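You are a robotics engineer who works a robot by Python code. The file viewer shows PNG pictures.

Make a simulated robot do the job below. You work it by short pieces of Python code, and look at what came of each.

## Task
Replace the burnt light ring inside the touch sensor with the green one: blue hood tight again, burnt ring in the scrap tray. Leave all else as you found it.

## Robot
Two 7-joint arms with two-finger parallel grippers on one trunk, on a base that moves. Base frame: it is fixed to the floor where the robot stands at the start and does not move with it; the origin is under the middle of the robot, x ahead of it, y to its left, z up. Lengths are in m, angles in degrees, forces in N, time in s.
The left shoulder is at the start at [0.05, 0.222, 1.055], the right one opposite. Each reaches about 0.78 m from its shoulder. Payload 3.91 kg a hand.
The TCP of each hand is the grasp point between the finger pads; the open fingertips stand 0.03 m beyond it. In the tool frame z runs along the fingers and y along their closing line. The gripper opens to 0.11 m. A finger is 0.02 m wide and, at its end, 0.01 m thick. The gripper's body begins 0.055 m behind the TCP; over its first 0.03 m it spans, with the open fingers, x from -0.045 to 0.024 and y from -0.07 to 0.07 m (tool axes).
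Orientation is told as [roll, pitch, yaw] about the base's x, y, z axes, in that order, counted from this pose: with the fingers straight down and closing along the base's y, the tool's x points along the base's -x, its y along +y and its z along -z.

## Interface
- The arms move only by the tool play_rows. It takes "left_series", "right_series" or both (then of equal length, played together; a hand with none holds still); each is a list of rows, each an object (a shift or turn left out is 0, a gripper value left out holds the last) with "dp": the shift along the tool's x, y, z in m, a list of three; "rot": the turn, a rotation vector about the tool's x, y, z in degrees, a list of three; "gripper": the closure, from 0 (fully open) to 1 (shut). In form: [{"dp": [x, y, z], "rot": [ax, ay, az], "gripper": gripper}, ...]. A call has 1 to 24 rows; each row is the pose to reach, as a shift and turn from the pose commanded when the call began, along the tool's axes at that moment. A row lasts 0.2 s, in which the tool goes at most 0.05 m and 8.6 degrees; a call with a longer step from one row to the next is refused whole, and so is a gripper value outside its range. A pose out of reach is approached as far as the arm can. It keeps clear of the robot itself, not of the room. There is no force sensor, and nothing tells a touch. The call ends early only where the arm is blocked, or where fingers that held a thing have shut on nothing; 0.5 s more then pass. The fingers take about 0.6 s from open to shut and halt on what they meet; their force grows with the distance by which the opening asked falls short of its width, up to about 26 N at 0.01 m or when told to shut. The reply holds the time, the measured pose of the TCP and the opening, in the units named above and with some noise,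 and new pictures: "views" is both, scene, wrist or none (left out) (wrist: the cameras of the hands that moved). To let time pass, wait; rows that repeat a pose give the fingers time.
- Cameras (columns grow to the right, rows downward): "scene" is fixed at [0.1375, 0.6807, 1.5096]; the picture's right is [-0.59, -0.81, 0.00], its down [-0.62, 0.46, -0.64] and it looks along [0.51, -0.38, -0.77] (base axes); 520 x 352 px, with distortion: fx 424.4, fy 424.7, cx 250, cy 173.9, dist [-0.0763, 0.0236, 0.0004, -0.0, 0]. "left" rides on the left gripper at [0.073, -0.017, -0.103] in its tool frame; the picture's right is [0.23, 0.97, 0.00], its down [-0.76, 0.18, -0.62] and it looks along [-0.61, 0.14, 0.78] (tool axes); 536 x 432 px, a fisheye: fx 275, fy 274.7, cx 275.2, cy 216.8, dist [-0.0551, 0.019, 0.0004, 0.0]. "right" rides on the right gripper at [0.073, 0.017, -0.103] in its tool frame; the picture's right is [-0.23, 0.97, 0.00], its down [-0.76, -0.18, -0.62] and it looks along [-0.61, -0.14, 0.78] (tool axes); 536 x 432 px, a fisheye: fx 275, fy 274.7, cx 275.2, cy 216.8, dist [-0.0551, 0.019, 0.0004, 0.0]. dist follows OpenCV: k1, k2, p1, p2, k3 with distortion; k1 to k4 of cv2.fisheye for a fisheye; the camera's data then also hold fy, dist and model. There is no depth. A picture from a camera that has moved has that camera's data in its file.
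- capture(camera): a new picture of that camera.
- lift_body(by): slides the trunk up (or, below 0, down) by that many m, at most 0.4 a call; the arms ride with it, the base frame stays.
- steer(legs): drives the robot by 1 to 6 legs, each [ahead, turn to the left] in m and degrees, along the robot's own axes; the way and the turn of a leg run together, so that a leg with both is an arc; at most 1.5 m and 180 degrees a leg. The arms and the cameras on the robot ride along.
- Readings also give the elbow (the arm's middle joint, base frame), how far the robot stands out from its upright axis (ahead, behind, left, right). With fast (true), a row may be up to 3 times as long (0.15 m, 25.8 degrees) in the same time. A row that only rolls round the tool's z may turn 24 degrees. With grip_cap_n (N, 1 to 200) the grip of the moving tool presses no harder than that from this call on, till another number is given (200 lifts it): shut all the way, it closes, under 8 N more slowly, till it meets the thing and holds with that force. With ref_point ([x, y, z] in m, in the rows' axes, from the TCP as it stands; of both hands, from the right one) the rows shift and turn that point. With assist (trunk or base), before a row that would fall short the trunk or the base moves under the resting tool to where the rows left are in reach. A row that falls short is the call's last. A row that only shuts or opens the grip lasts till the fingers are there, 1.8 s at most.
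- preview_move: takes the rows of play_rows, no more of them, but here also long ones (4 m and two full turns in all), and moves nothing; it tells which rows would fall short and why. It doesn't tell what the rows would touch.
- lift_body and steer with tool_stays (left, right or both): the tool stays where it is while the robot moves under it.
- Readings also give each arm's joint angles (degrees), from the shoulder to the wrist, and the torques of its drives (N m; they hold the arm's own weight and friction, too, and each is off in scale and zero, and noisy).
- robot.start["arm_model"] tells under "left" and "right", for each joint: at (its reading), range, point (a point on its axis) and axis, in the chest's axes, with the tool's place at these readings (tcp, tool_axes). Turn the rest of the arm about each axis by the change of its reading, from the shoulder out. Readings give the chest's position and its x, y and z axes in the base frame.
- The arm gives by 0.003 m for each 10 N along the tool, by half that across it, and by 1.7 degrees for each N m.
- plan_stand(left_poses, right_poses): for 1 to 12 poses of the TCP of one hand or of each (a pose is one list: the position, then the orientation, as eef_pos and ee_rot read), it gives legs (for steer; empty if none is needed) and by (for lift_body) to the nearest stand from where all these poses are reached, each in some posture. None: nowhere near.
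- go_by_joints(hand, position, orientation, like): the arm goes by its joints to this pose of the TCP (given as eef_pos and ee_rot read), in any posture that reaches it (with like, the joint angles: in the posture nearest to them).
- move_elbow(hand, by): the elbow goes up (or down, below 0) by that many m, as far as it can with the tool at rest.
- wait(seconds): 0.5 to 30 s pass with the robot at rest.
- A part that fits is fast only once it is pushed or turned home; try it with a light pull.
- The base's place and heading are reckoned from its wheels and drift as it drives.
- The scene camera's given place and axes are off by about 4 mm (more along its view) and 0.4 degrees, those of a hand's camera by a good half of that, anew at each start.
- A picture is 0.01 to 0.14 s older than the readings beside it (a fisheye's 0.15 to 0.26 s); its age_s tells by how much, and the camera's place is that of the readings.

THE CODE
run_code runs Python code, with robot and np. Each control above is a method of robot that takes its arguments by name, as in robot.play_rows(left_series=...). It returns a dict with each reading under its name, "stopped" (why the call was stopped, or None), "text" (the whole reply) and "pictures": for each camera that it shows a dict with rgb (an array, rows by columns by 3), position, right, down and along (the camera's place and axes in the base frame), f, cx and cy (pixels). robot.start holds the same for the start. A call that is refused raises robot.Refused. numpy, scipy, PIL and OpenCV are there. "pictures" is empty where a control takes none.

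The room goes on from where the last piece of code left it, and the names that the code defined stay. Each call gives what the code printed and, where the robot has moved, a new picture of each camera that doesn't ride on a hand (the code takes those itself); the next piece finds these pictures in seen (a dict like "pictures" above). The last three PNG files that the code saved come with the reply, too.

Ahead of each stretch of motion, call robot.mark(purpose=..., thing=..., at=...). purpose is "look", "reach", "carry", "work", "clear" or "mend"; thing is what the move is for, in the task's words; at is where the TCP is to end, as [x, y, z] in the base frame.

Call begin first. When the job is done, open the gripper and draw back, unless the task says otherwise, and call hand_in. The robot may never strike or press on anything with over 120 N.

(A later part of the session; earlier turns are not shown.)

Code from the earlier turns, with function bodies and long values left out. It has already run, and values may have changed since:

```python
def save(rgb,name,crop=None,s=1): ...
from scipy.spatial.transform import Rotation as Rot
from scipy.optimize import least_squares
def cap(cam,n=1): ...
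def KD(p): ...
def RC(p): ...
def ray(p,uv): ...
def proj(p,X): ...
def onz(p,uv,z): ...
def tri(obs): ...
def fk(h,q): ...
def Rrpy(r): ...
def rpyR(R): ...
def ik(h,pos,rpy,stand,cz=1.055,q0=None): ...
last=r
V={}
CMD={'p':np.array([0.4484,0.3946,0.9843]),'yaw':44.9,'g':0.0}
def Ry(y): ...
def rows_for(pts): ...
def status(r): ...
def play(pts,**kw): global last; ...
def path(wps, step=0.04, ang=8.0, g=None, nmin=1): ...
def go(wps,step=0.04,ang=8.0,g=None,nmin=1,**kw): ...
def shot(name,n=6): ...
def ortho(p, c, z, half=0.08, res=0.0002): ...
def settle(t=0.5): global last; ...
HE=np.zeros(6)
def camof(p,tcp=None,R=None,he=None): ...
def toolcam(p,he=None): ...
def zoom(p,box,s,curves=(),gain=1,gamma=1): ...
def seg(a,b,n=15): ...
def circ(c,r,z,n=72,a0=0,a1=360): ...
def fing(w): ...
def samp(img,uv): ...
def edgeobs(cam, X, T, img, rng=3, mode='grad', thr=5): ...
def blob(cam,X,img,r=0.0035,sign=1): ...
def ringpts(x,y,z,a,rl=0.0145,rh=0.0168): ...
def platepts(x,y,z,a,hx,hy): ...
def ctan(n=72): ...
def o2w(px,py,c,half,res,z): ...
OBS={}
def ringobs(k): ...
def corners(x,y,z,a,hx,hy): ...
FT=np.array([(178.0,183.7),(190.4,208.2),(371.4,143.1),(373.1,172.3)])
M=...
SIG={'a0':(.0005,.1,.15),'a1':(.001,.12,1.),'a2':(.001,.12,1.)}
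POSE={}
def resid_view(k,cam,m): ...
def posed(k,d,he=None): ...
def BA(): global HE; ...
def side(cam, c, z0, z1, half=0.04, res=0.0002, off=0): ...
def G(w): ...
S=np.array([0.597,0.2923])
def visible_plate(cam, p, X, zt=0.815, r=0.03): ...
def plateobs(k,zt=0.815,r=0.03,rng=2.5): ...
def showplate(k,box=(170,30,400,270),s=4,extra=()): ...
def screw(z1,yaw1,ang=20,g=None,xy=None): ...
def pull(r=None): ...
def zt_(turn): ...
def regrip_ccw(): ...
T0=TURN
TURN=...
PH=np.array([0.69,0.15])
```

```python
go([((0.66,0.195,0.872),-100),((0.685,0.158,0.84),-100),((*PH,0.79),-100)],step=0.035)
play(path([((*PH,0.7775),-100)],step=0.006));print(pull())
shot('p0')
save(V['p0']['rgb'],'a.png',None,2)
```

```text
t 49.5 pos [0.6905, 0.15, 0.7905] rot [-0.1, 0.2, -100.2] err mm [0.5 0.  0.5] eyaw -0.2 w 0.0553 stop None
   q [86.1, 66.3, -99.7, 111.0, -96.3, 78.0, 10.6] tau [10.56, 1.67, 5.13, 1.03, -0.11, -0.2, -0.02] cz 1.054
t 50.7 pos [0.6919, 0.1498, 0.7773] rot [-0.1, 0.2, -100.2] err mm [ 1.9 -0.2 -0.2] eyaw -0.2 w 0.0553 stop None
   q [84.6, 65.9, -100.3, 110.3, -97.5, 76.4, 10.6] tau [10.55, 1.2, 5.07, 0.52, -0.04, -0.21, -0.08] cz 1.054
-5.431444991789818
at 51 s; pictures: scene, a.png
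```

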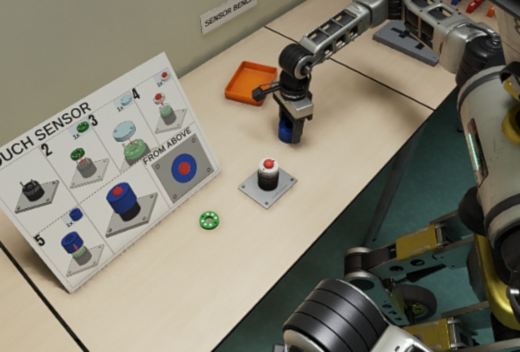

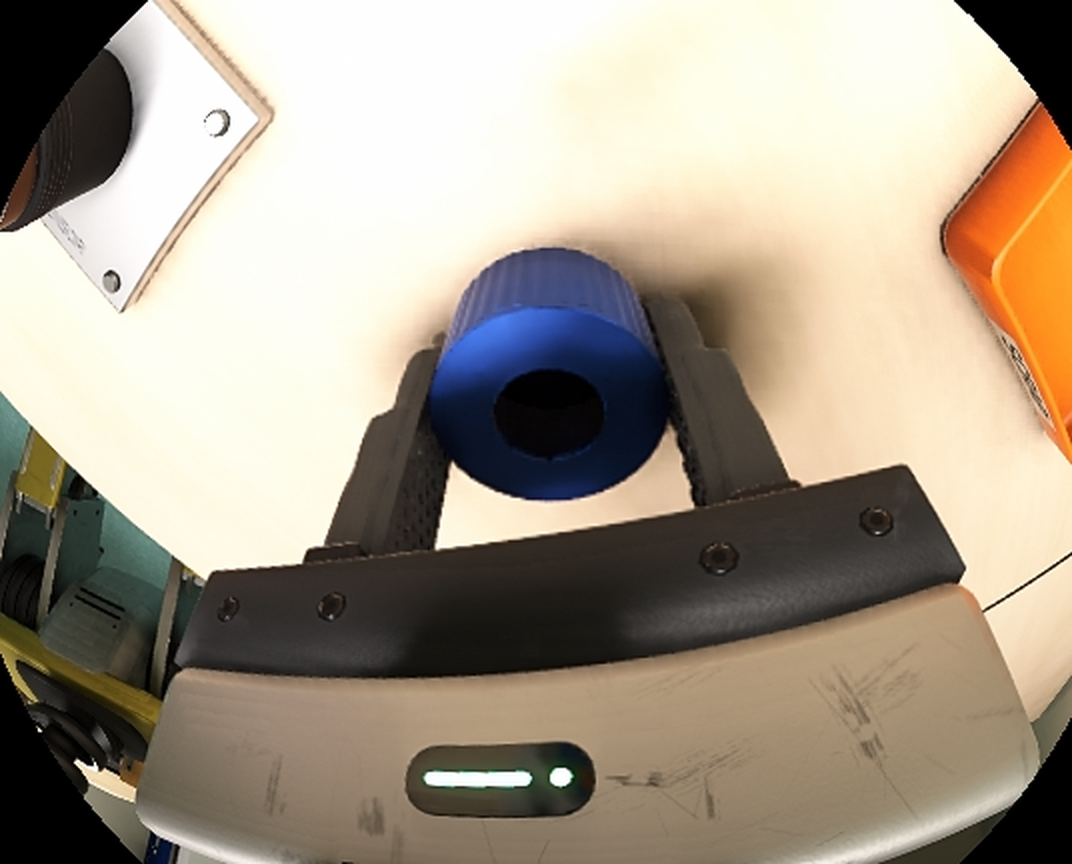

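```python
def Jz(q):
    # joint torques per N of force along base x,y,z at the TCP
    q=np.array(q,float);Rb=Rot.from_euler('z',44.9,degrees=True).as_matrix()
    return np.array([Rb@(fk('right',q+np.eye(7)[i]*.01)[0]-fk('right',q)[0])/np.radians(.01) for i in range(7)])
def force(ref,r=None):
    r=r or last;w=1/np.array([.35,.45,.22,.45,.1,.1,.1])
    return np.round(np.linalg.lstsq(Jz(r['right_joint angles'])*w[:,None],(np.array(r['right_joint torques'])-ref)*w,rcond=None)[0],1)
def tau(): return np.array(last['right_joint torques'])
ref=tau()
play([((*PH,0.7748),-100,None)]);print('force by hand',force(ref))
shot('p1')
save(zoom(camof(V['p1']),(0,0,160,170),6,[(platepts(M['sx'],M['sy'],M['pz'],M['pa'],M['hx'],M['hy'])[0],(255,0,0)),(platepts(M['sx'],M['sy'],M['pz']-.006,M['pa'],M['hx'],M['hy'])[0],(0,0,255))],gamma=0.7),'a.png')
save(zoom(cap('scene',8),(235,145,305,215),12),'b.png')
```

```text
t 51.1 pos [0.6916, 0.1503, 0.7772] rot [-0.1, 0.2, -100.2] err mm [1.6 0.3 2.4] eyaw -0.2 w 0.0554 stop None
   q [84.4, 65.8, -100.3, 110.1, -97.5, 76.3, 10.5] tau [8.9, 0.67, 4.39, 0.69, 0.02, -0.25, -0.11] cz 1.0541
force by hand [-0.5  0.4 -3.3]
at 51 s; pictures: scene, a.png, b.png
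```

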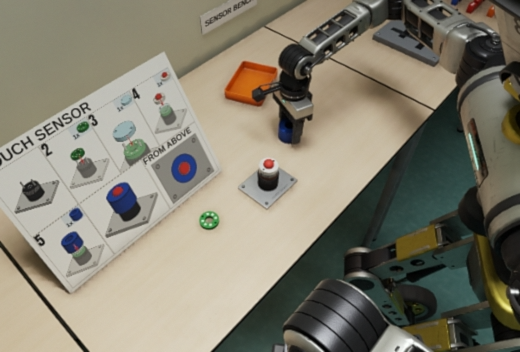

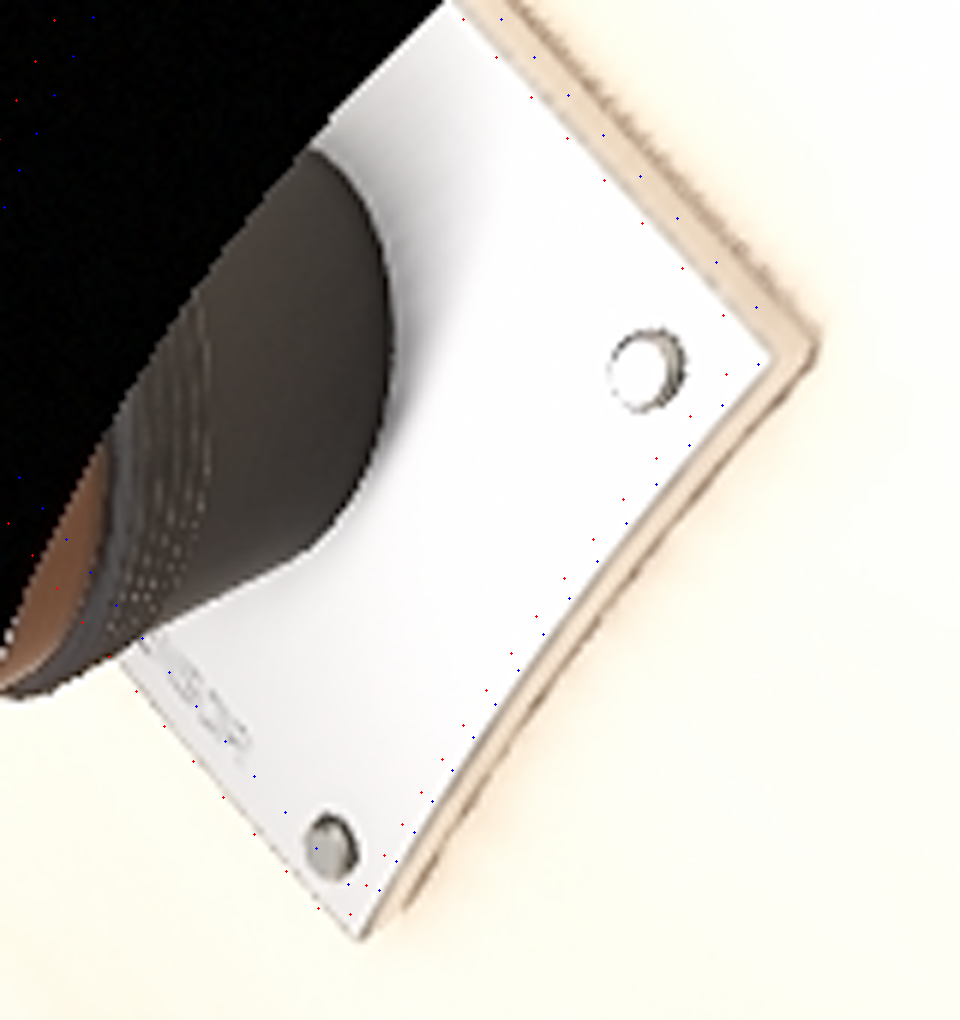

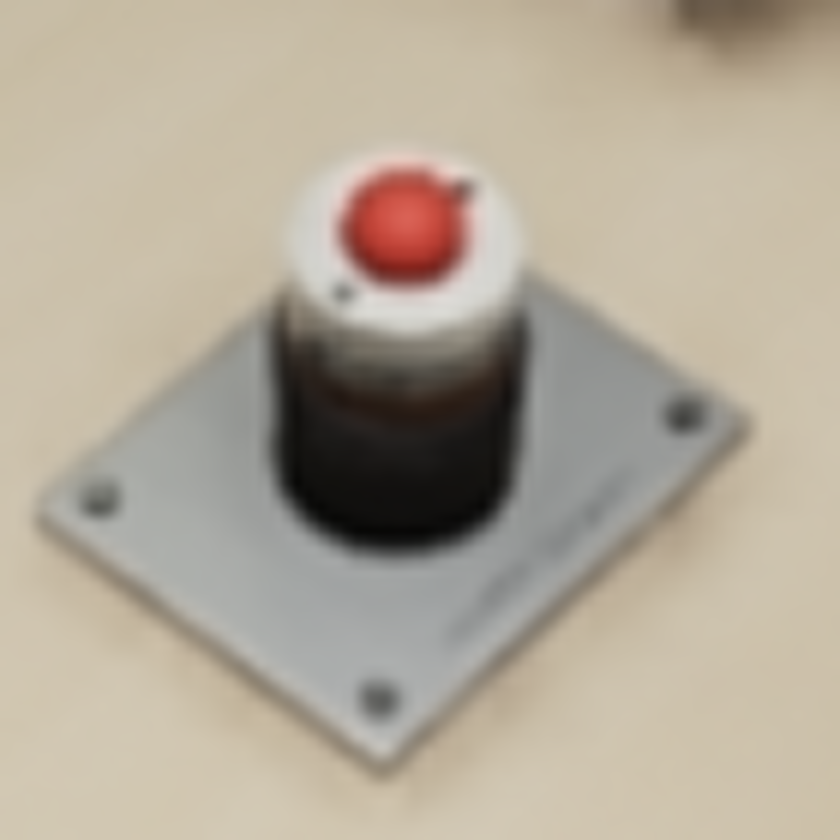

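```python
robot.mark(purpose='clear',thing='blue hood',at=[*PH,0.83])
play([((*PH,0.776),-100,G(0.075))]);shot('p2')
play(path([((*PH,0.83),-100)],step=0.025))
robot.mark(purpose='reach',thing='red dome of the touch sensor',at=[*S,0.835])
go([((0.66,0.19,0.865),-65),((0.585,0.278,0.868),5),((0.585,0.282,0.866),11.5)],ang=8.3)
settle();shot('d0')
save(V['d0']['rgb'],'a.png',None,2)
save(zoom(V['d0'],(220,80,360,220),8,gamma=0.8),'b.png')
```

```text
t 51.7 pos [0.6909, 0.1494, 0.7749] rot [0.0, 0.1, -100.2] err mm [ 0.9 -0.6 -1.1] eyaw -0.2 w 0.0755 stop None
   q [84.3, 65.9, -100.3, 110.3, -97.6, 76.2, 10.6] tau [10.54, 1.73, 4.61, 1.34, -0.07, -0.24, -0.03] cz 1.054
t 53.0 pos [0.6905, 0.1502, 0.8325] rot [0.0, 0.2, -100.2] err mm [0.5 0.2 2.5] eyaw -0.2 w 0.0755 stop None
   q [89.6, 67.5, -95.9, 112.6, -92.5, 84.1, 10.3] tau [10.73, 0.33, 5.33, 0.41, -0.02, -0.12, -0.05] cz 1.054
t 56.5 pos [0.5858, 0.2822, 0.8677] rot [-0.2, 0.1, 11.4] err mm [0.8 0.2 1.7] eyaw -0.1 w 0.0755 stop None
   q [91.6, 38.7, -92.2, 107.5, -89.0, 88.6, -77.9] tau [13.29, 0.49, 5.02, 0.23, 0.05, -0.12, -0.09] cz 1.0586
t 57.0 pos [0.5858, 0.2822, 0.8677] rot [-0.2, 0.1, 11.5] err mm [0.8 0.2 1.7] eyaw 0.0 w 0.0755 stop None
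   q [91.6, 38.7, -92.2, 107.5, -89.0, 88.6, -77.9] tau [13.38, 0.54, 5.22, 0.34, 0.01, -0.14, -0.03] cz 1.0586
at 57 s; pictures: scene, a.png, b.png
```

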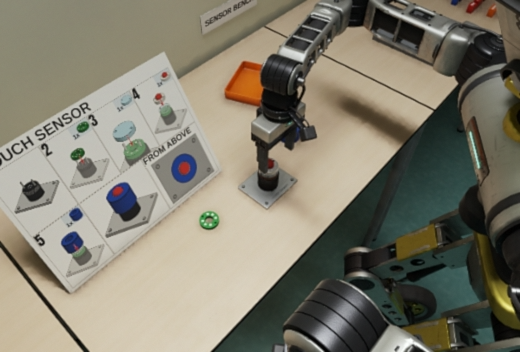

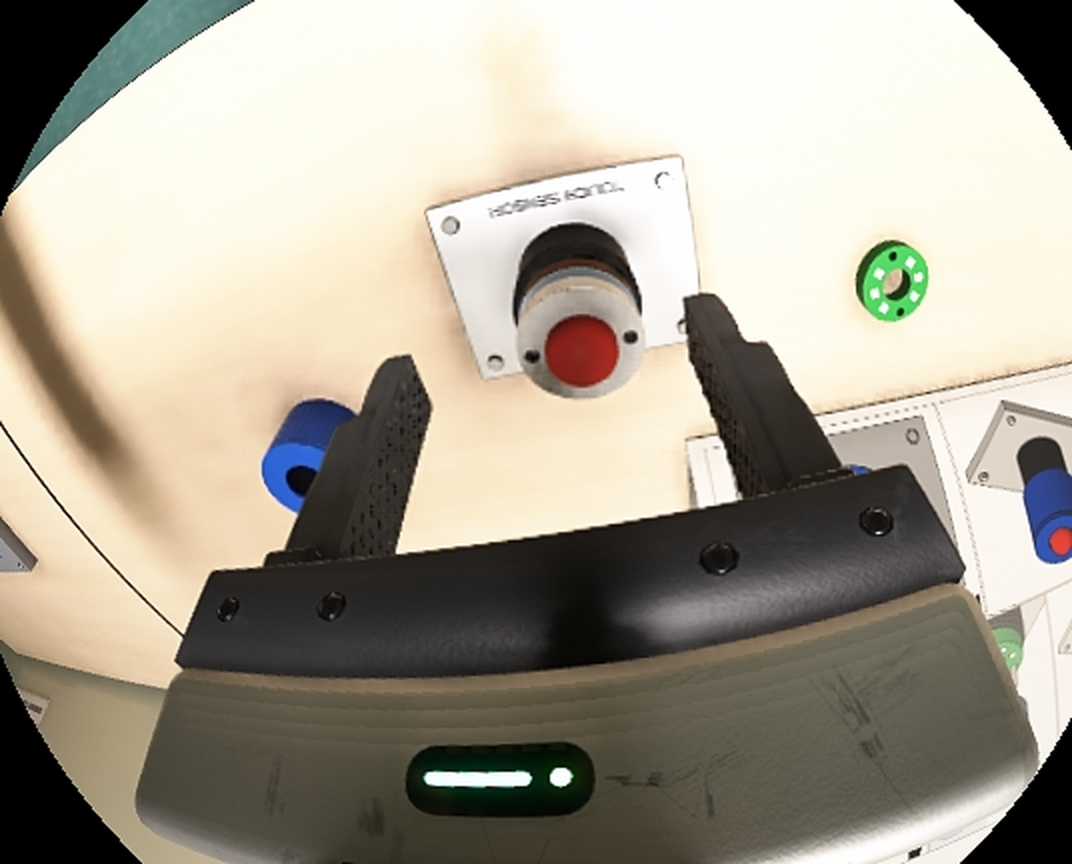

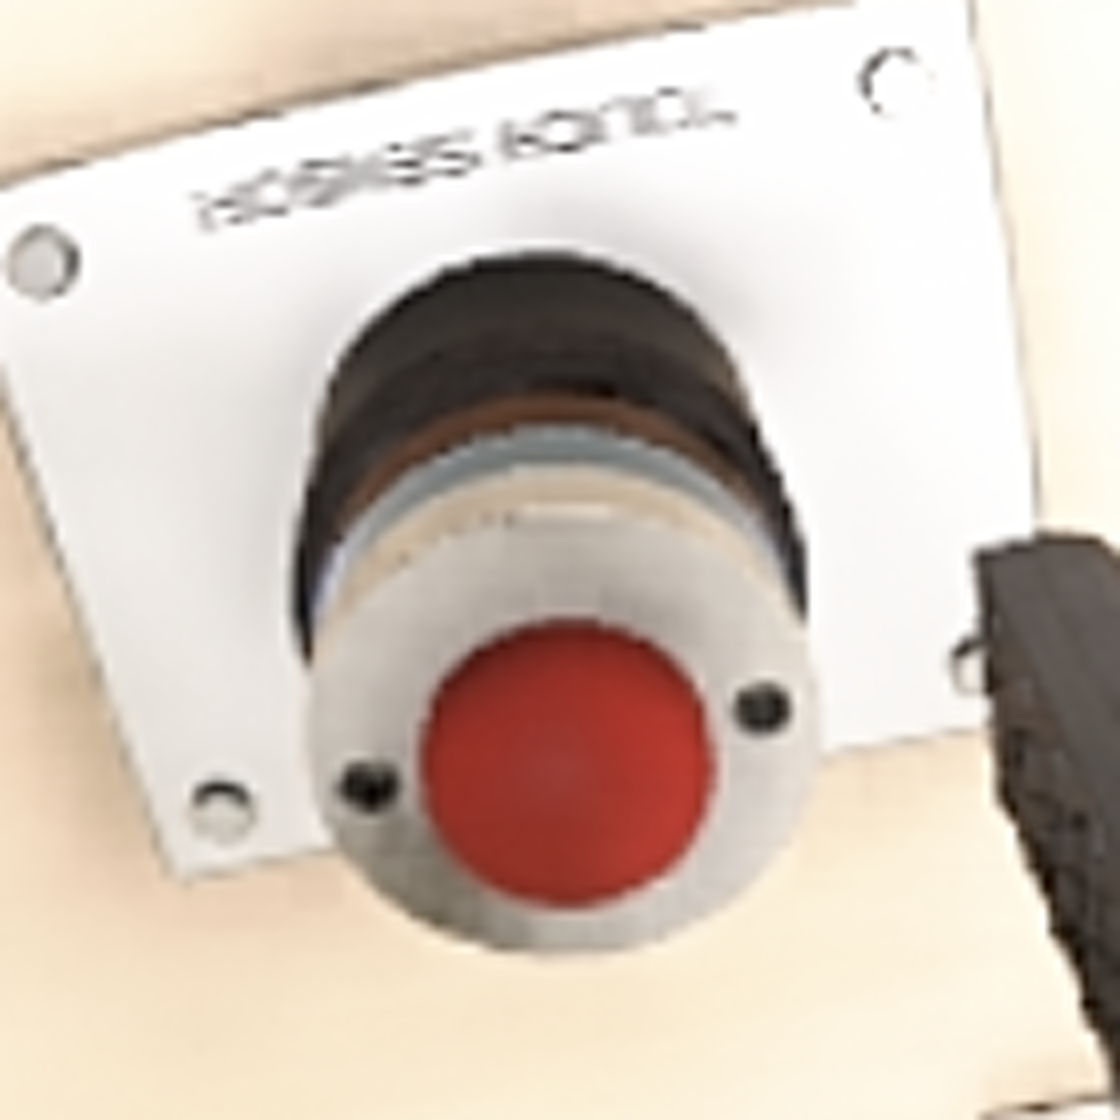

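```python
def fitpose(k,sig=(.0015,.15,4.)):
    def f(d): return np.r_[d[:3]/sig[0],d[3:]/np.radians([sig[1],sig[1],sig[2]]),resid_view(k,posed(k,d),M)]
    POSE[k]=least_squares(f,POSE.get(k,np.zeros(6)),x_scale='jac',loss='soft_l1').x
    return POSE[k]
OBS['d0']={'ring':ringobs('d0')};plateobs('d0',0.81,0.026)
OBS['p1']={'cor':{3:(np.array([772,357])+.5)/6-.5,2:(np.array([358,940])+.5)/6-.5}}
for k in ('h3','h6','h9'): plateobs(k,0.82)
for k in ('a4','h0','d0','p1','h3','h6','h9','a0'): SIG[k]=(.0007,.12,.15)
BA()
# the same with free intrinsics
def BA2(free=(1,1,1)):
    ks=list(OBS);names=list(M)
    def f(x):
        I=x[-3:];he=x[:6];m=dict(zip(names,x[6:]));r=[he[:3]/0.0025,he[3:]/np.radians(.25),I/np.where(free,5,1e-3)]
        def adj(c): c['f']+=I[0];c['fy']+=I[0];c['cx']+=I[1];c['cy']+=I[2];return c
        F=np.array([(m['tw'],-.055,m['tz']),(-m['tw'],-.055,m['tz']),(m['tw'],.055,m['tz']),(-m['tw'],.055,m['tz'])])
        r.append((proj(adj(toolcam(V['a0'],he)),F)-FT).ravel()/0.6);r.append([(m['tz']-.03)/.002,m['hdx']/.0003,m['hdy']/.0003])
        for i,k in enumerate(ks):
            d=x[6+len(names)+6*i:][:6];s=SIG.get(k,(.0003,.08,.1))
            r+=[d[:3]/s[0],d[3:]/np.radians([s[1],s[1],s[2]]),resid_view(k,adj(posed(k,d,he)),m)]
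        return np.concatenate(r)
    x0=np.r_[HE,[M[n] for n in names],np.concatenate([POSE.get(k,np.zeros(6)) for k in ks]),0,0,0]
    s=least_squares(f,x0,x_scale='jac',loss='soft_l1',f_scale=1.5);sd=np.sqrt(np.diag(np.linalg.inv(s.jac.T@s.jac)))
    print(np.sum(f(x0)**2),np.sum(s.fun**2),s.x[-3:],sd[-3:],s.x[:6],dict(zip(names,np.round(s.x[6:],4).tolist())))
BA2()
```

```text
HE mm [0.94 0.23 1.7 ] [0.43 0.34 1.75] deg [-0.09 -0.15 -0.01] rms 0.5522783826108464
sx 0.5973(0.0003), sy 0.2919(0.0003), pz 0.7468(0.0019), pa 11.4563(0.1645), hx 0.0441(0.0002), hy 0.0539(0.0002), hz 0.8148(0.0018), hr 0.0276(0.0001), rx 0.5939(0.0006), ry 0.4534(0.0006), rz 0.7491(0.0019), ra 24.4090(0.2515), rl 0.0141(0.0001), rh 0.0164(0.0001), tz 0.0290(0.0017), tw 0.0093(0.0002), hdx 0.0001(0.0001), hdy -0.0001(0.0001)
a0 [ 0.7   0.29 -0.44] [ 0.01 -0.02  0.04] 0.52
a1 [-1.53  0.6   0.2 ] [-0.03 -0.02  1.26] 0.68
a2 [-0.21  0.9   0.31] [ 0.04 -0.06  0.25] 0.62
a4 [ 0.06 -0.66  1.22] [ 0.09  0.04 -0.02] 0.31
h0 [ 0.08 -0.73  0.18] [-0.02  0.05 -0.02] 0.60
d0 [-0.68  0.37 -0.93] [0.01 0.04 0.06] 0.37
p1 [-0.45  0.73  0.74] [ 0.03  0.05 -0.02] 0.31
h3 [ 0.63 -0.07 -0.09] [-0.   -0.02  0.05] 0.67
h6 [ 0.48  0.01 -0.9 ] [ 0.01 -0.02 -0.01] 0.56
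h9 [-0.09 -0.86  0.06] [-0.02  0.01 -0.02] 0.28
237.60388986951767 236.4052955713084 [-0.77519404  0.04293783  0.03393081] [1.1125694  1.02015779 1.20014622] [ 0.0006918   0.00015117  0.00195444 -0.00177817 -0.00322074 -0.00033882] {'sx': 0.5973, 'sy': 0.2919, 'pz': 0.7468, 'pa': 11.4607, 'hx': 0.0442, 'hy': 0.054, 'hz': 0.8149, 'hr': 0.0276, 'rx': 0.5938, 'ry': 0.4537, 'rz': 0.7491, 'ra': 24.4203, 'rl': 0.0142, 'rh': 0.0164, 'tz': 0.0289, 'tw': 0.0093, 'hdx': 0.0001, 'hdy': -0.0001}
at 57 s; pictures: none, as the robot has not moved
```

```python
S=np.array([M['sx'],M['sy']]);c=posed('d0',POSE['d0'])
def z2p(v,box,s): return (np.array(v,float)+.5)/s-.5+box[:2]
box=(220,80,360,220)
rim=z2p([(306,730),(330,830),(400,905),(480,942),(570,953),(680,925),(760,868),(810,780),(820,700),(560,517),(450,537),(680,541)],box,8)
def f(x):
    P=onz(c,rim,x[2]);return np.r_[(np.hypot(P[:,0]-x[0],P[:,1]-x[1])-x[3])/0.0003,(x[:2]-S)/0.0002]
s=least_squares(f,[*S,0.81,0.0215]);print(s.x,np.round(s.fun,1))
zd=s.x[2];H=onz(c,z2p([(370,786),(762,708)],box,8),zd);print(H,np.linalg.norm(H[0]-H[1]),H.mean(0),np.degrees(np.arctan2(*(H[1]-H[0])[1::-1])))
def oncyl(cam,uv,cxy,r):
    d=ray(cam,uv);o=cam['position'];a=d[:2]@d[:2];q=o[:2]-cxy;b=q@d[:2];t=(-b-np.sqrt(b*b-a*(q@q-r*r)))/a;return o+t*d
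for v in (517,466,426,392): print(v,oncyl(c,z2p((555,v),box,8),s.x[:2],s.x[3]))
print('base r',np.linalg.norm(onz(c,z2p((540,251),box,8),M['pz'])[:2]-S))
# green ring: radius and thickness
for k in ('a2','a4','d0'):
    cc=posed(k,POSE[k]);rc=np.array([M['rx'],M['ry']]);dv=cc['position'][:2]-rc;a0=np.degrees(np.arctan2(dv[1],dv[0]))
    an=np.linspace(0,360,72,endpoint=False);da=np.abs((an-a0+180)%360-180)
    u,n,ok=edgeobs(cc,circ(rc,0.0212,M['rz']),ctan(),cc['rgb'][...,0],2.5);m=ok&(da>100)
    r=np.linalg.norm(onz(cc,u[m],M['rz'])[:,:2]-rc,axis=1);
    u,n,ok=edgeobs(cc,circ(rc,0.0212,M['rz']-.008),ctan(),cc['rgb'][...,0],2.5);m=ok&(da<40)
    print(k,r.mean(),r.std(),np.mean([oncyl(cc,v,rc,r.mean())[2] for v in u[m]]))
cc=posed('p1',POSE['p1']);C=corners(M['sx'],M['sy'],M['pz'],M['pa'],M['hx'],M['hy'])[3]
d=ray(cc,z2p((819,338),(0,0),6));t=((C-cc['position'])[:2]@d[:2])/(d[:2]@d[:2]);print('table',cc['position']+t*d)
print('ring bottom',[oncyl(cc,z2p(v,(0,0),6),S,s.x[3])[2] for v in [(104,500),(92,570),(65,630)]])
print('base r',[np.linalg.norm(onz(cc,z2p(v,(0,0),6),M['pz'])[:2]-S) for v in [(397,340),(372,220),(365,490)]])
save(side(c,S,0.75,0.84,0.03,0.0001,s.x[3]),'a.png')
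```

```text
[0.59731254 0.29191463 0.81228169 0.02068903] [ 0.7  0.5 -0.2 -0.4 -0.2 -0.6 -0.1  0.2  1.8 -0.9  0.3 -1.  -0.   0. ]
[[0.60075765 0.27603999 0.81228169]
 [0.59398602 0.30800872 0.81228169]] 0.03267804078535348 [0.59737184 0.29202435 0.81228169] 101.95964370241109
517 [0.57663412 0.29125204 0.81289312]
466 [0.57662462 0.29170031 0.80233003]
426 [0.57662429 0.2920942  0.79311179]
392 [0.57663079 0.29246337 0.78451698]
base r 0.02297011003754927
a2 0.020814338956347628 9.715361668115738e-05 0.7398767269155453
a4 0.02132072183933082 0.001433526338429649 0.7410363012504544
d0 0.020742856084180805 0.00017687982457582752 0.7400759906134606
table [0.65146962 0.24832077 0.73744087]
ring bottom [np.float64(0.7838184998134325), np.float64(0.783607310186021), np.float64(0.7832362390218639)]
base r [np.float64(0.02379048124478152), np.float64(0.023140515802240837), np.float64(0.02474722847504835)]
at 57 s; pictures: a.png
```

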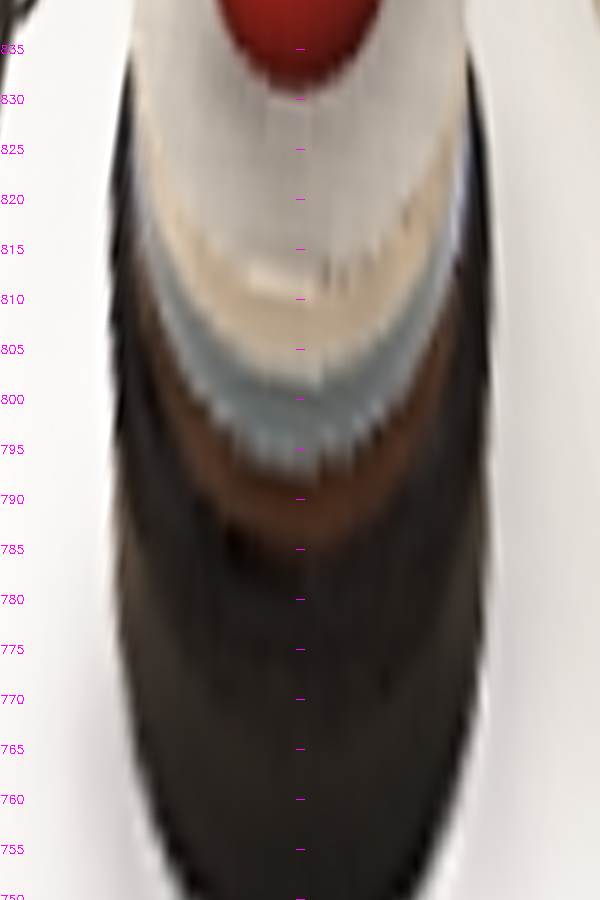

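```python
YS=11.5
robot.mark(purpose='reach',thing='red dome of the touch sensor',at=[*S,0.8335])
go([((*S,0.85),YS),((*S,0.8335),YS)],step=0.01,g=G(0.058))
play([(CMD['p'],YS,1.0)],grip_cap_n=15)
shot('d1');plateobs('d1',0.812,0.026);print(fitpose('d1',(.0007,.12,.15)))
def truepose(k):
    p=V[k];d=POSE[k];R=Rot.from_rotvec(d[3:]).as_matrix()@Rrpy(p['rpy']);t=p['tcp']+d[:3]
    print(k,'true',np.round(t,4),np.round(rpyR(R),2),'true-cmd mm',np.round((t-p['cmd'][0])*1e3,2));return t,R
t,R=truepose('d1')
F=fing(V['d1']['w']);F[:,2]=np.minimum(F[:,2],.029)
save(showplate('d1',(190,90,370,250),7,[(F@R.T+t,(0,255,0))]+[(circ(S,0.0208,z,40,YS+100,YS+260),(0,0,255)) for z in (0.784,0.793,0.8025)]+[(circ(S,0.0208,0.812),(0,0,255))]),'a.png')
```

```text
t 58.4 pos [0.5973, 0.2927, 0.8341] rot [-0.2, 0.1, 11.5] err mm [-0.   0.8  0.6] eyaw 0.0 w 0.0583 stop None
   q [88.2, 37.3, -94.0, 103.0, -92.4, 85.5, -80.8] tau [13.68, 1.16, 5.32, 0.57, 0.01, -0.23, -0.05] cz 1.0586
t 59.6 pos [0.5973, 0.2926, 0.834] rot [-0.3, 0.1, 11.5] err mm [-0.   0.7  0.5] eyaw 0.0 w 0.0421 stop None
   q [88.2, 37.4, -94.0, 103.0, -92.4, 85.5, -80.8] tau [14.05, 0.96, 5.25, 0.45, 0.07, -0.17, -0.06] cz 1.0586
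[ 7.83111471e-07  4.20347854e-04 -2.75372322e-05  3.82956131e-04
  3.41094809e-06 -3.17910148e-04]
d1 true [0.5973 0.293  0.834 ] [-0.28  0.1  11.48] true-cmd mm [-0.01  1.11  0.47]
at 60 s; pictures: scene, a.png
```

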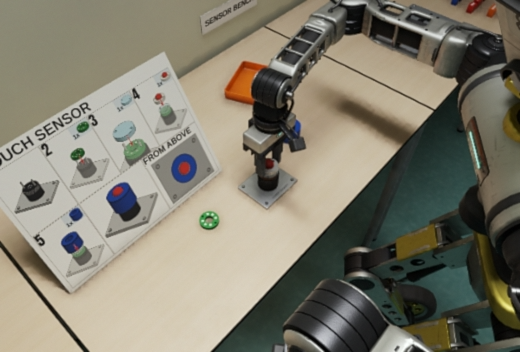

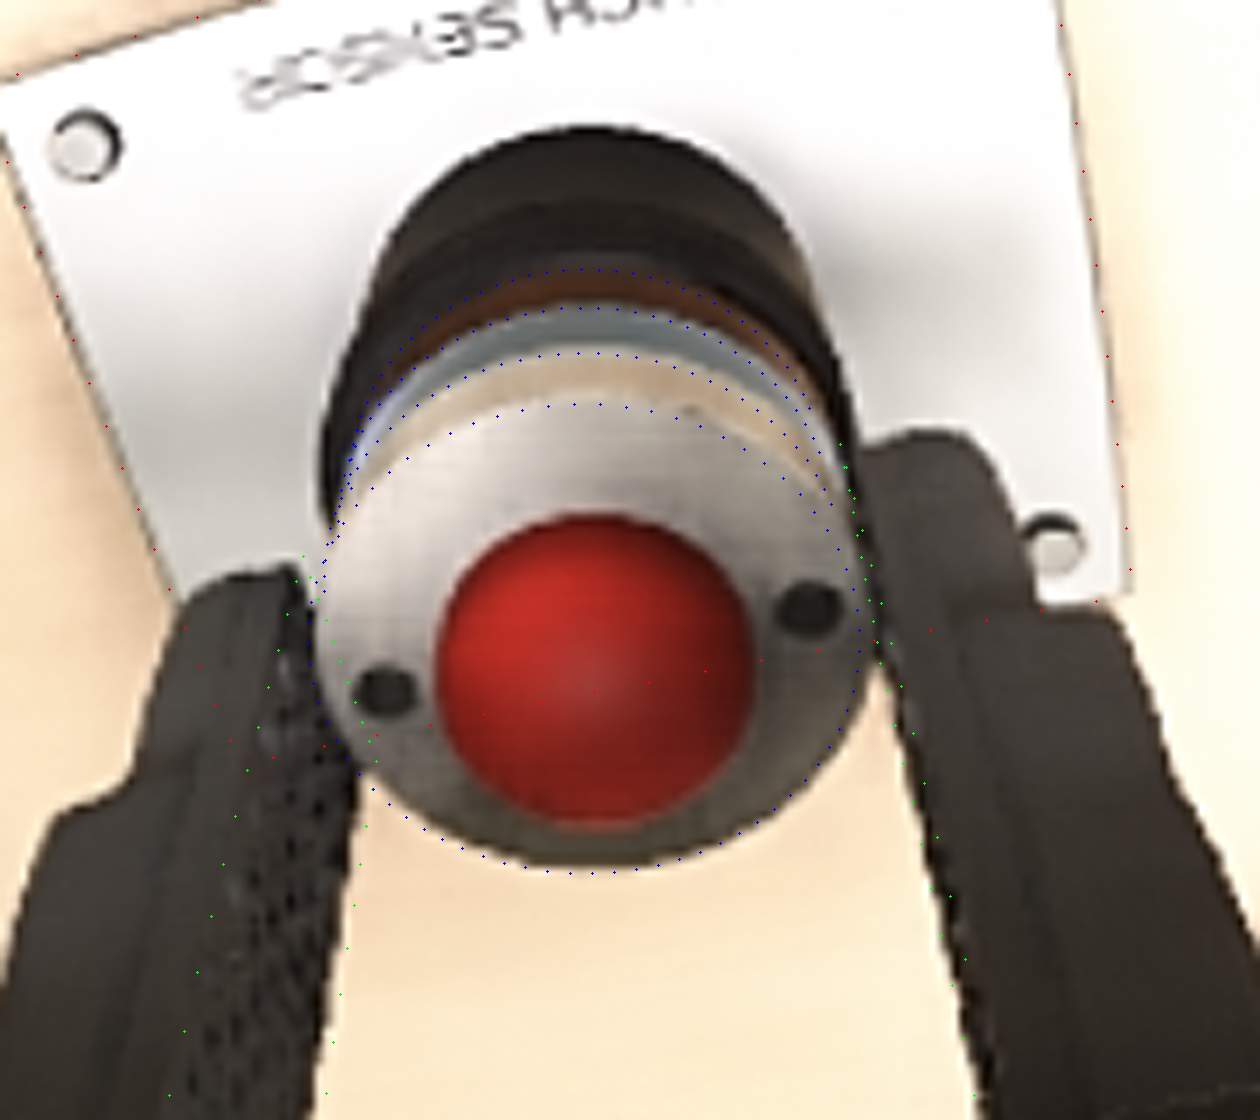

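```python
PD=np.array([0.60,0.135]);PC=np.array([0.525,0.185])
robot.mark(purpose='carry',thing='red dome of the touch sensor',at=[*PD,0.771])
play([((*S,z),YS,None) for z in (0.836,0.840,0.845,0.852,0.860,0.866,0.868,0.8683)])
shot('d2')
save(zoom(V['d2'],(190,70,370,230),7),'a.png')
save(zoom(cap('scene',4),(220,110,320,220),8),'b.png')
```

```text
t 61.5 pos [0.5979, 0.291, 0.8694] rot [-0.3, 0.1, 11.5] err mm [ 0.6 -0.9  1.1] eyaw 0.0 w 0.0421 stop None
   q [91.5, 37.6, -91.5, 103.5, -88.9, 89.3, -80.8] tau [14.35, 0.61, 5.74, 0.4, 0.07, -0.11, -0.1] cz 1.0586
at 62 s; pictures: scene, a.png, b.png
```

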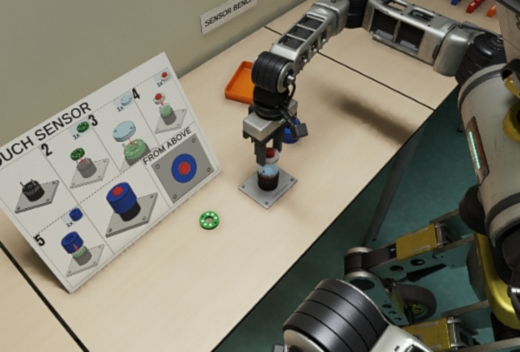

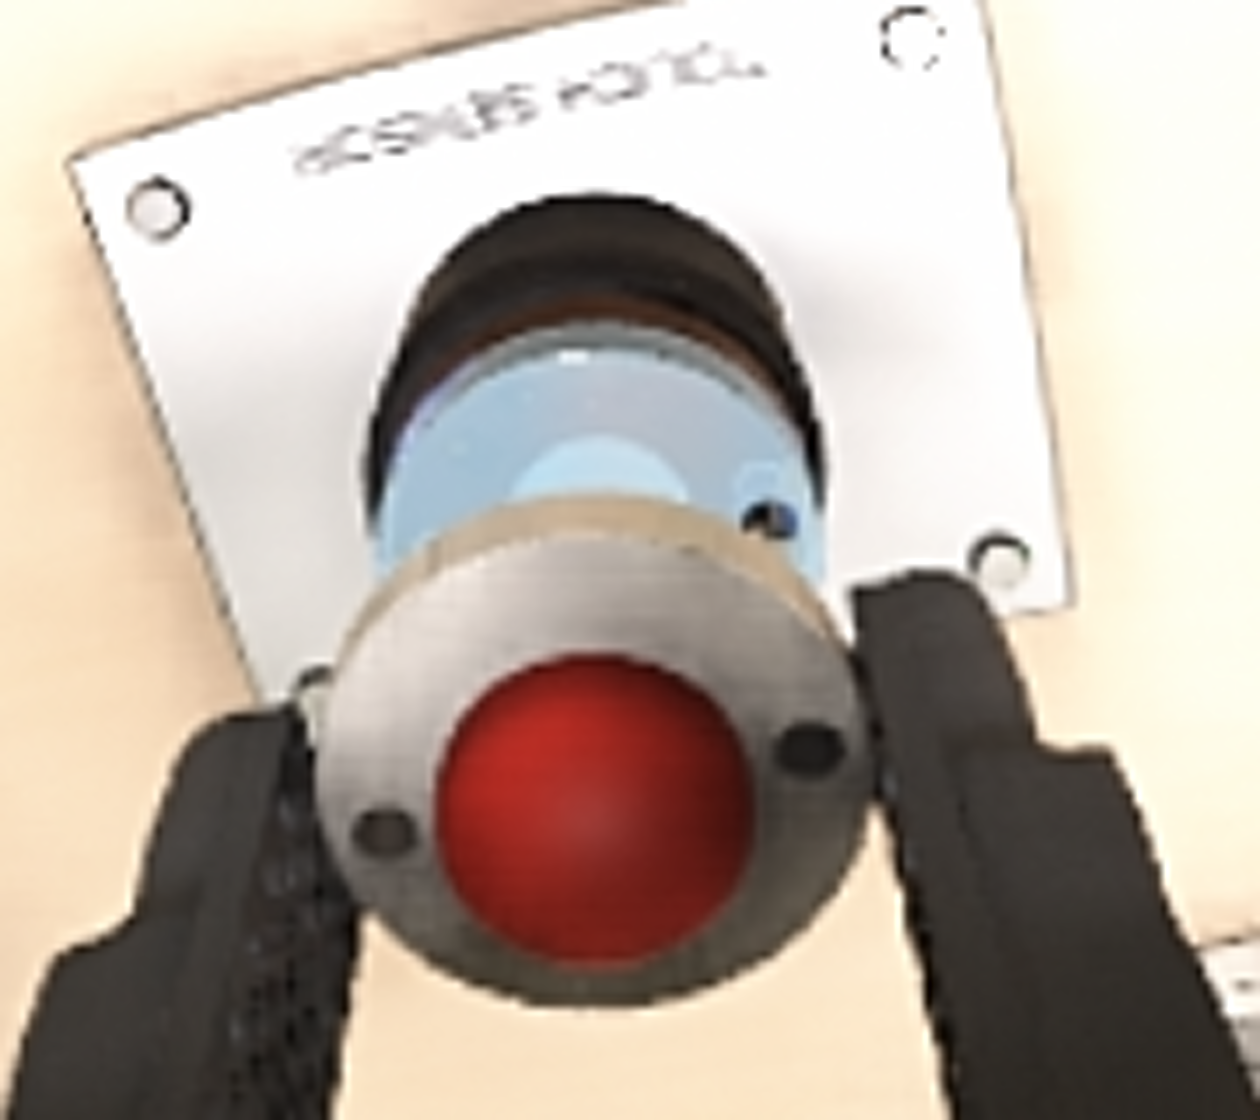

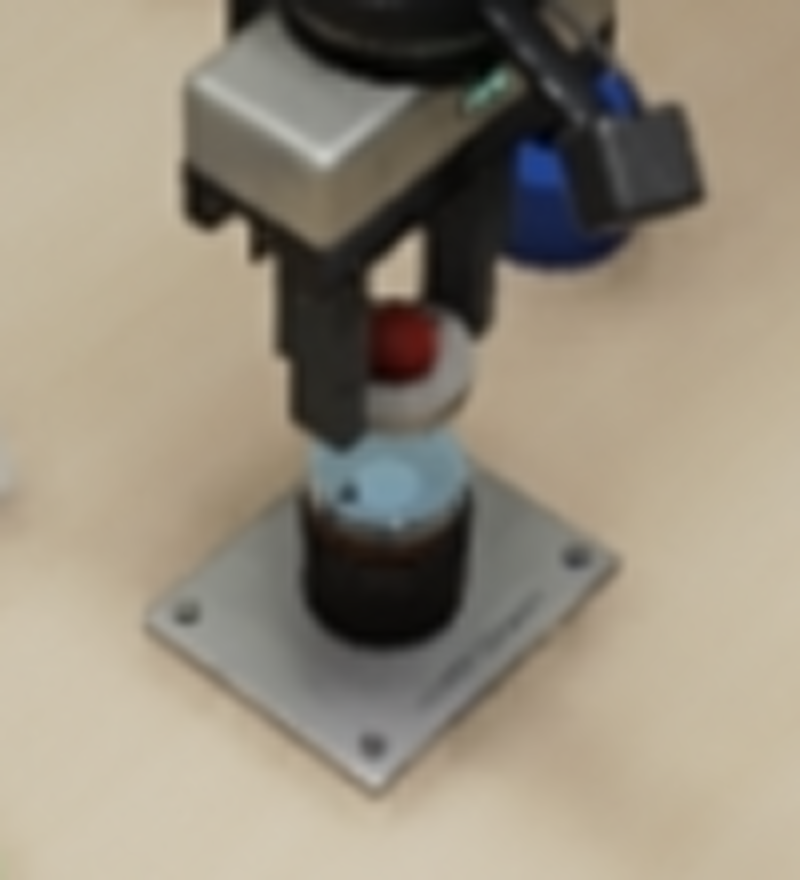

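```python
PD=np.array([0.595,0.16]);PC=np.array([0.515,0.385])
robot.mark(purpose='carry',thing='red dome of the touch sensor',at=[*PD,0.7705])
go([((0.596,0.2,0.862),YS),((0.595,0.168,0.83),YS),((*PD,0.783),YS)],step=0.03);ref=tau()
play([((*PD,z),YS,None) for z in (0.777,0.773,0.771,0.7703)]);print(force(ref))
shot('d3');save(V['d3']['rgb'],'a.png',None,2)
```

```text
t 63.5 pos [0.5945, 0.1603, 0.7839] rot [-0.2, 0.1, 11.5] err mm [-0.5  0.3  0.9] eyaw 0.0 w 0.0421 stop None
   q [82.9, 61.8, -100.0, 126.3, -102.4, 79.2, -80.6] tau [10.15, 1.73, 4.39, 1.5, -0.02, -0.12, -0.03] cz 1.0555
t 64.6 pos [0.5956, 0.1601, 0.7724] rot [-0.2, 0.1, 11.5] err mm [0.6 0.1 2.1] eyaw 0.0 w 0.0421 stop None
   q [81.3, 61.3, -100.7, 125.4, -104.2, 77.8, -80.6] tau [9.69, 1.09, 4.37, 1.29, 0.07, -0.2, -0.09] cz 1.0555
[-0.6  0.4 -0.8]
at 65 s; pictures: scene, a.png
```

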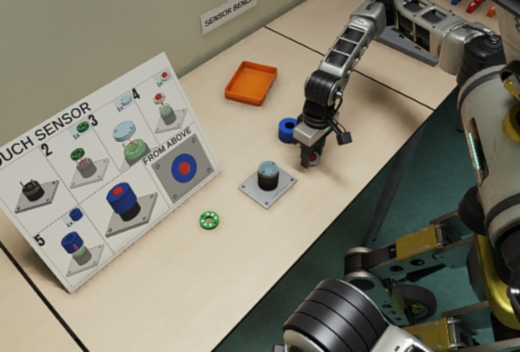

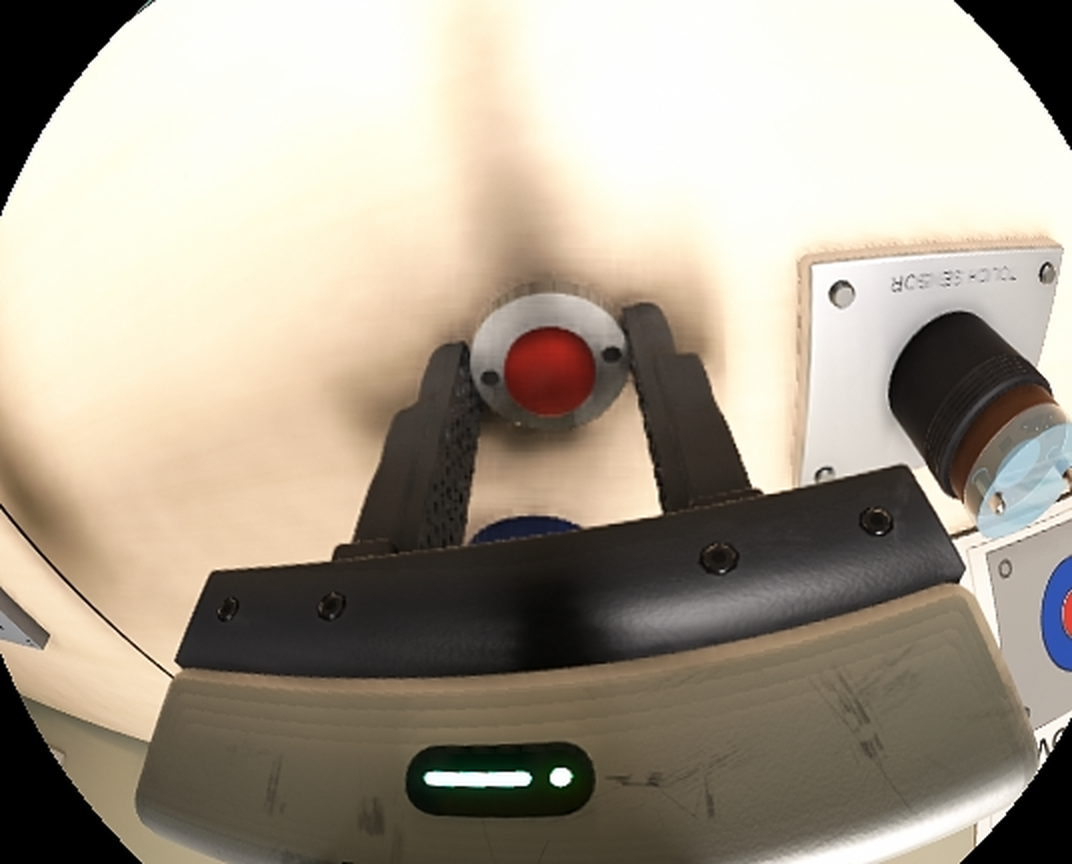

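```python
robot.mark(purpose='clear',thing='red dome of the touch sensor',at=[*PD,0.80])
play([((*PD,0.7703),YS,G(0.058))]);shot('d4')
save(zoom(V['d4'],(430,140,536,280),9,gamma=0.8),'a.png')
save(np.hstack([zoom(V[k],(215,125,335,230),7) for k in ('d3','d4')]),'b.png')
```

```text
t 65.2 pos [0.5956, 0.1601, 0.7723] rot [-0.2, 0.1, 11.5] err mm [0.6 0.1 2. ] eyaw 0.0 w 0.058 stop None
   q [81.3, 61.3, -100.7, 125.4, -104.2, 77.8, -80.6] tau [9.86, 1.5, 4.76, 1.62, 0.01, -0.12, -0.06] cz 1.0555
at 65 s; pictures: scene, a.png, b.png
```

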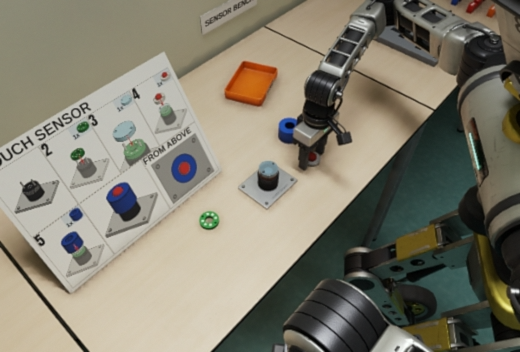

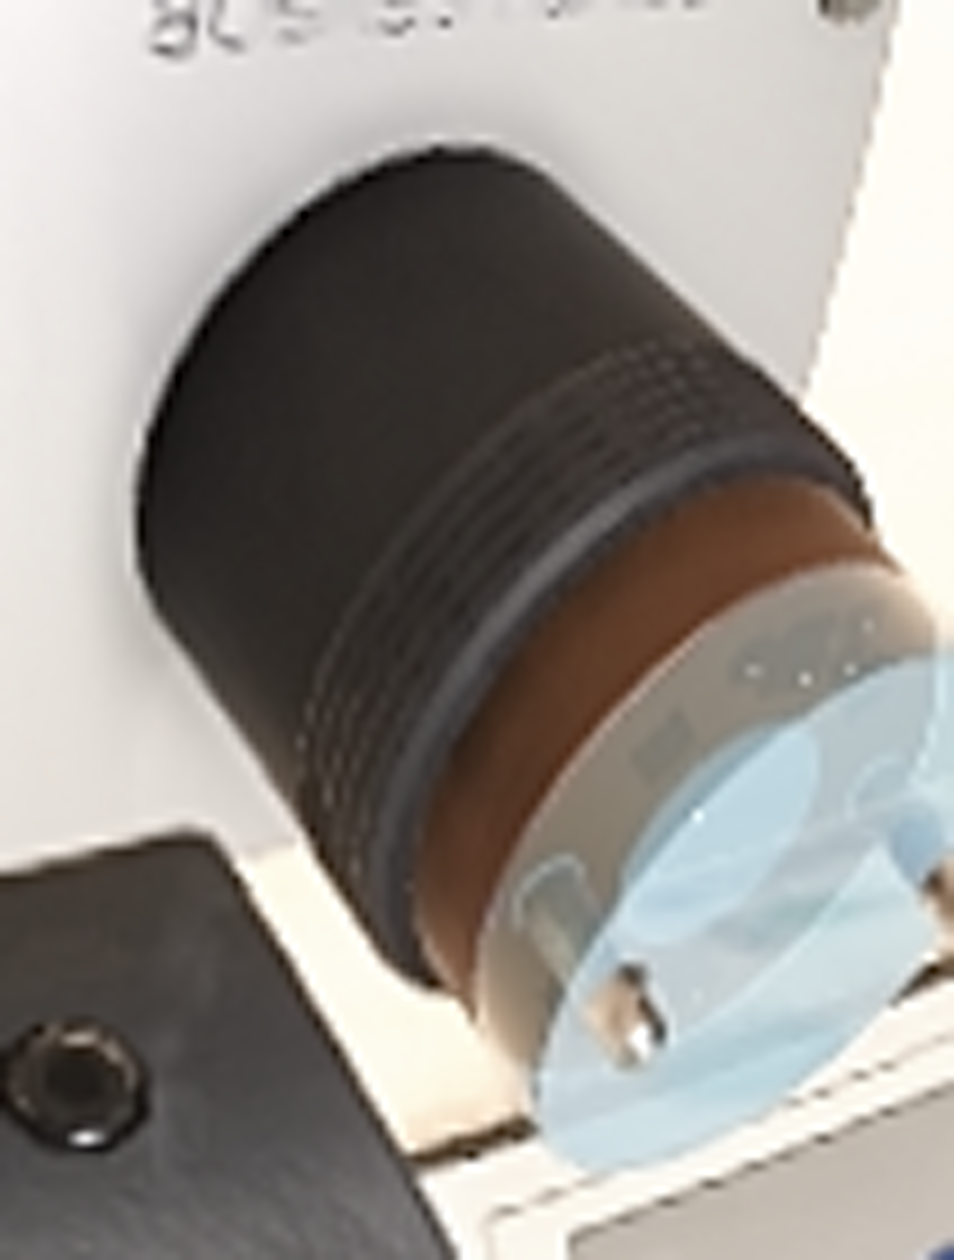

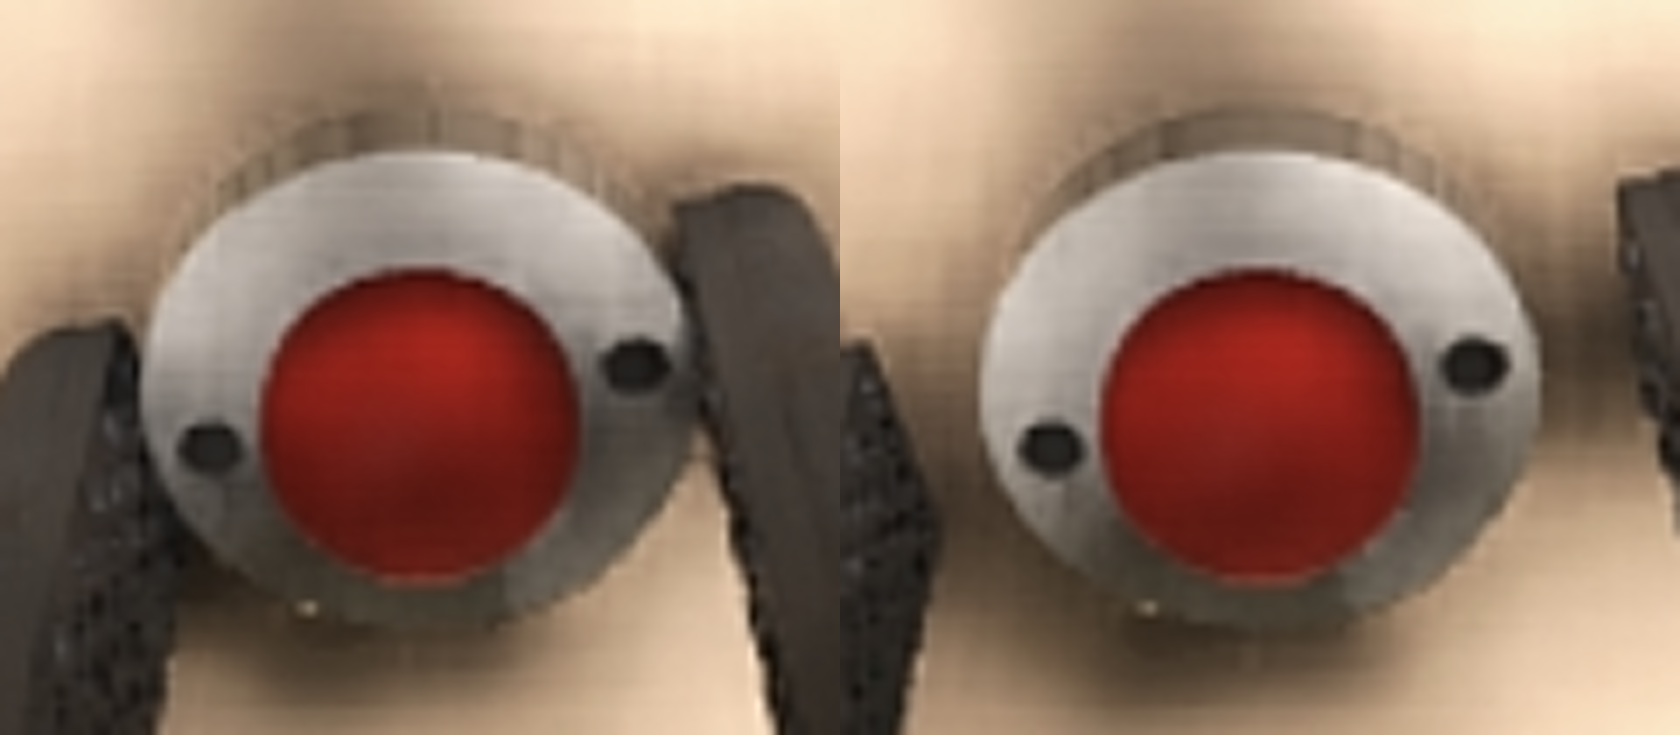

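```python
OBS['d4']={'cor':{2:z2p((811,266),(0,0),2),1:z2p((1063,250),(0,0),2)}};SIG['d4']=SIG['d1']=SIG['d2']=(.0007,.12,.15)
fitpose('d4',SIG['d4']);truepose('d4');c=posed('d4',POSE['d4']);box=(430,140)
for v in [(545,620),(600,690),(700,762)]: print(oncyl(c,z2p(v,box,9),S,0.0209))
pin=S-0.0164*np.array([-np.sin(np.radians(11.5)),np.cos(np.radians(11.5))])
d=ray(c,z2p((650,1065),box,9));t=((pin-c['position'][:2])@d[:2])/(d[:2]@d[:2]);print('pin tip',c['position']+t*d,pin)
robot.mark(purpose='reach',thing='clear disc of the touch sensor',at=[*S,0.8243])
go([((*PD,0.80),YS),((0.595,0.185,0.848),YS),((0.597,0.24,0.862),YS),((S[0],S[1]-0.004,0.858),YS),((S[0],S[1]-0.0004,0.848),YS)],step=0.03)
play([((S[0],S[1]-0.0004,z),YS,None) for z in (0.841,0.833,0.827,0.8246,0.8243)]);shot('c0')
plateobs('c0',0.806,0.026);fitpose('c0',(.0007,.12,.15));t,R=truepose('c0')
def stack(zs=(0.784,0.793,0.8025)): return [(circ(S,0.0209,z,40,YS+100,YS+260),(0,0,255)) for z in zs[:-1]]+[(circ(S,0.0209,zs[-1]),(0,0,255))]
save(showplate('c0',(190,90,370,250),7,stack()),'a.png')
```

```text
d4 true [0.5945 0.1608 0.7723] [-0.22  0.11 11.73] true-cmd mm [-0.55  0.75  2.02]
[0.58597307 0.27435735 0.7854379 ]
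[0.5860184  0.27432815 0.79196437]
[0.58429227 0.27556543 0.80049684]
pin tip [0.60020154 0.27611764 0.80824849] [0.6005854  0.27584088]
t 67.3 pos [0.5974, 0.2914, 0.8479] rot [-0.3, 0.1, 11.5] err mm [ 0.1 -0.1 -0.1] eyaw 0.0 w 0.058 stop None
   q [90.1, 37.5, -93.4, 103.4, -90.5, 87.0, -80.7] tau [13.81, 1.1, 5.45, 0.53, -0.11, -0.25, 0.01] cz 1.0555
t 68.5 pos [0.5976, 0.2917, 0.8247] rot [-0.3, 0.1, 11.4] err mm [0.3 0.2 0.4] eyaw -0.1 w 0.058 stop None
   q [87.6, 37.3, -94.7, 103.0, -93.1, 84.6, -80.7] tau [13.58, 0.34, 5.4, 0.73, 0.01, -0.2, -0.06] cz 1.0555
c0 true [0.597  0.2925 0.825 ] [-0.27  0.12 11.4 ] true-cmd mm [-0.32  0.95  0.65]
at 69 s; pictures: scene, a.png
```

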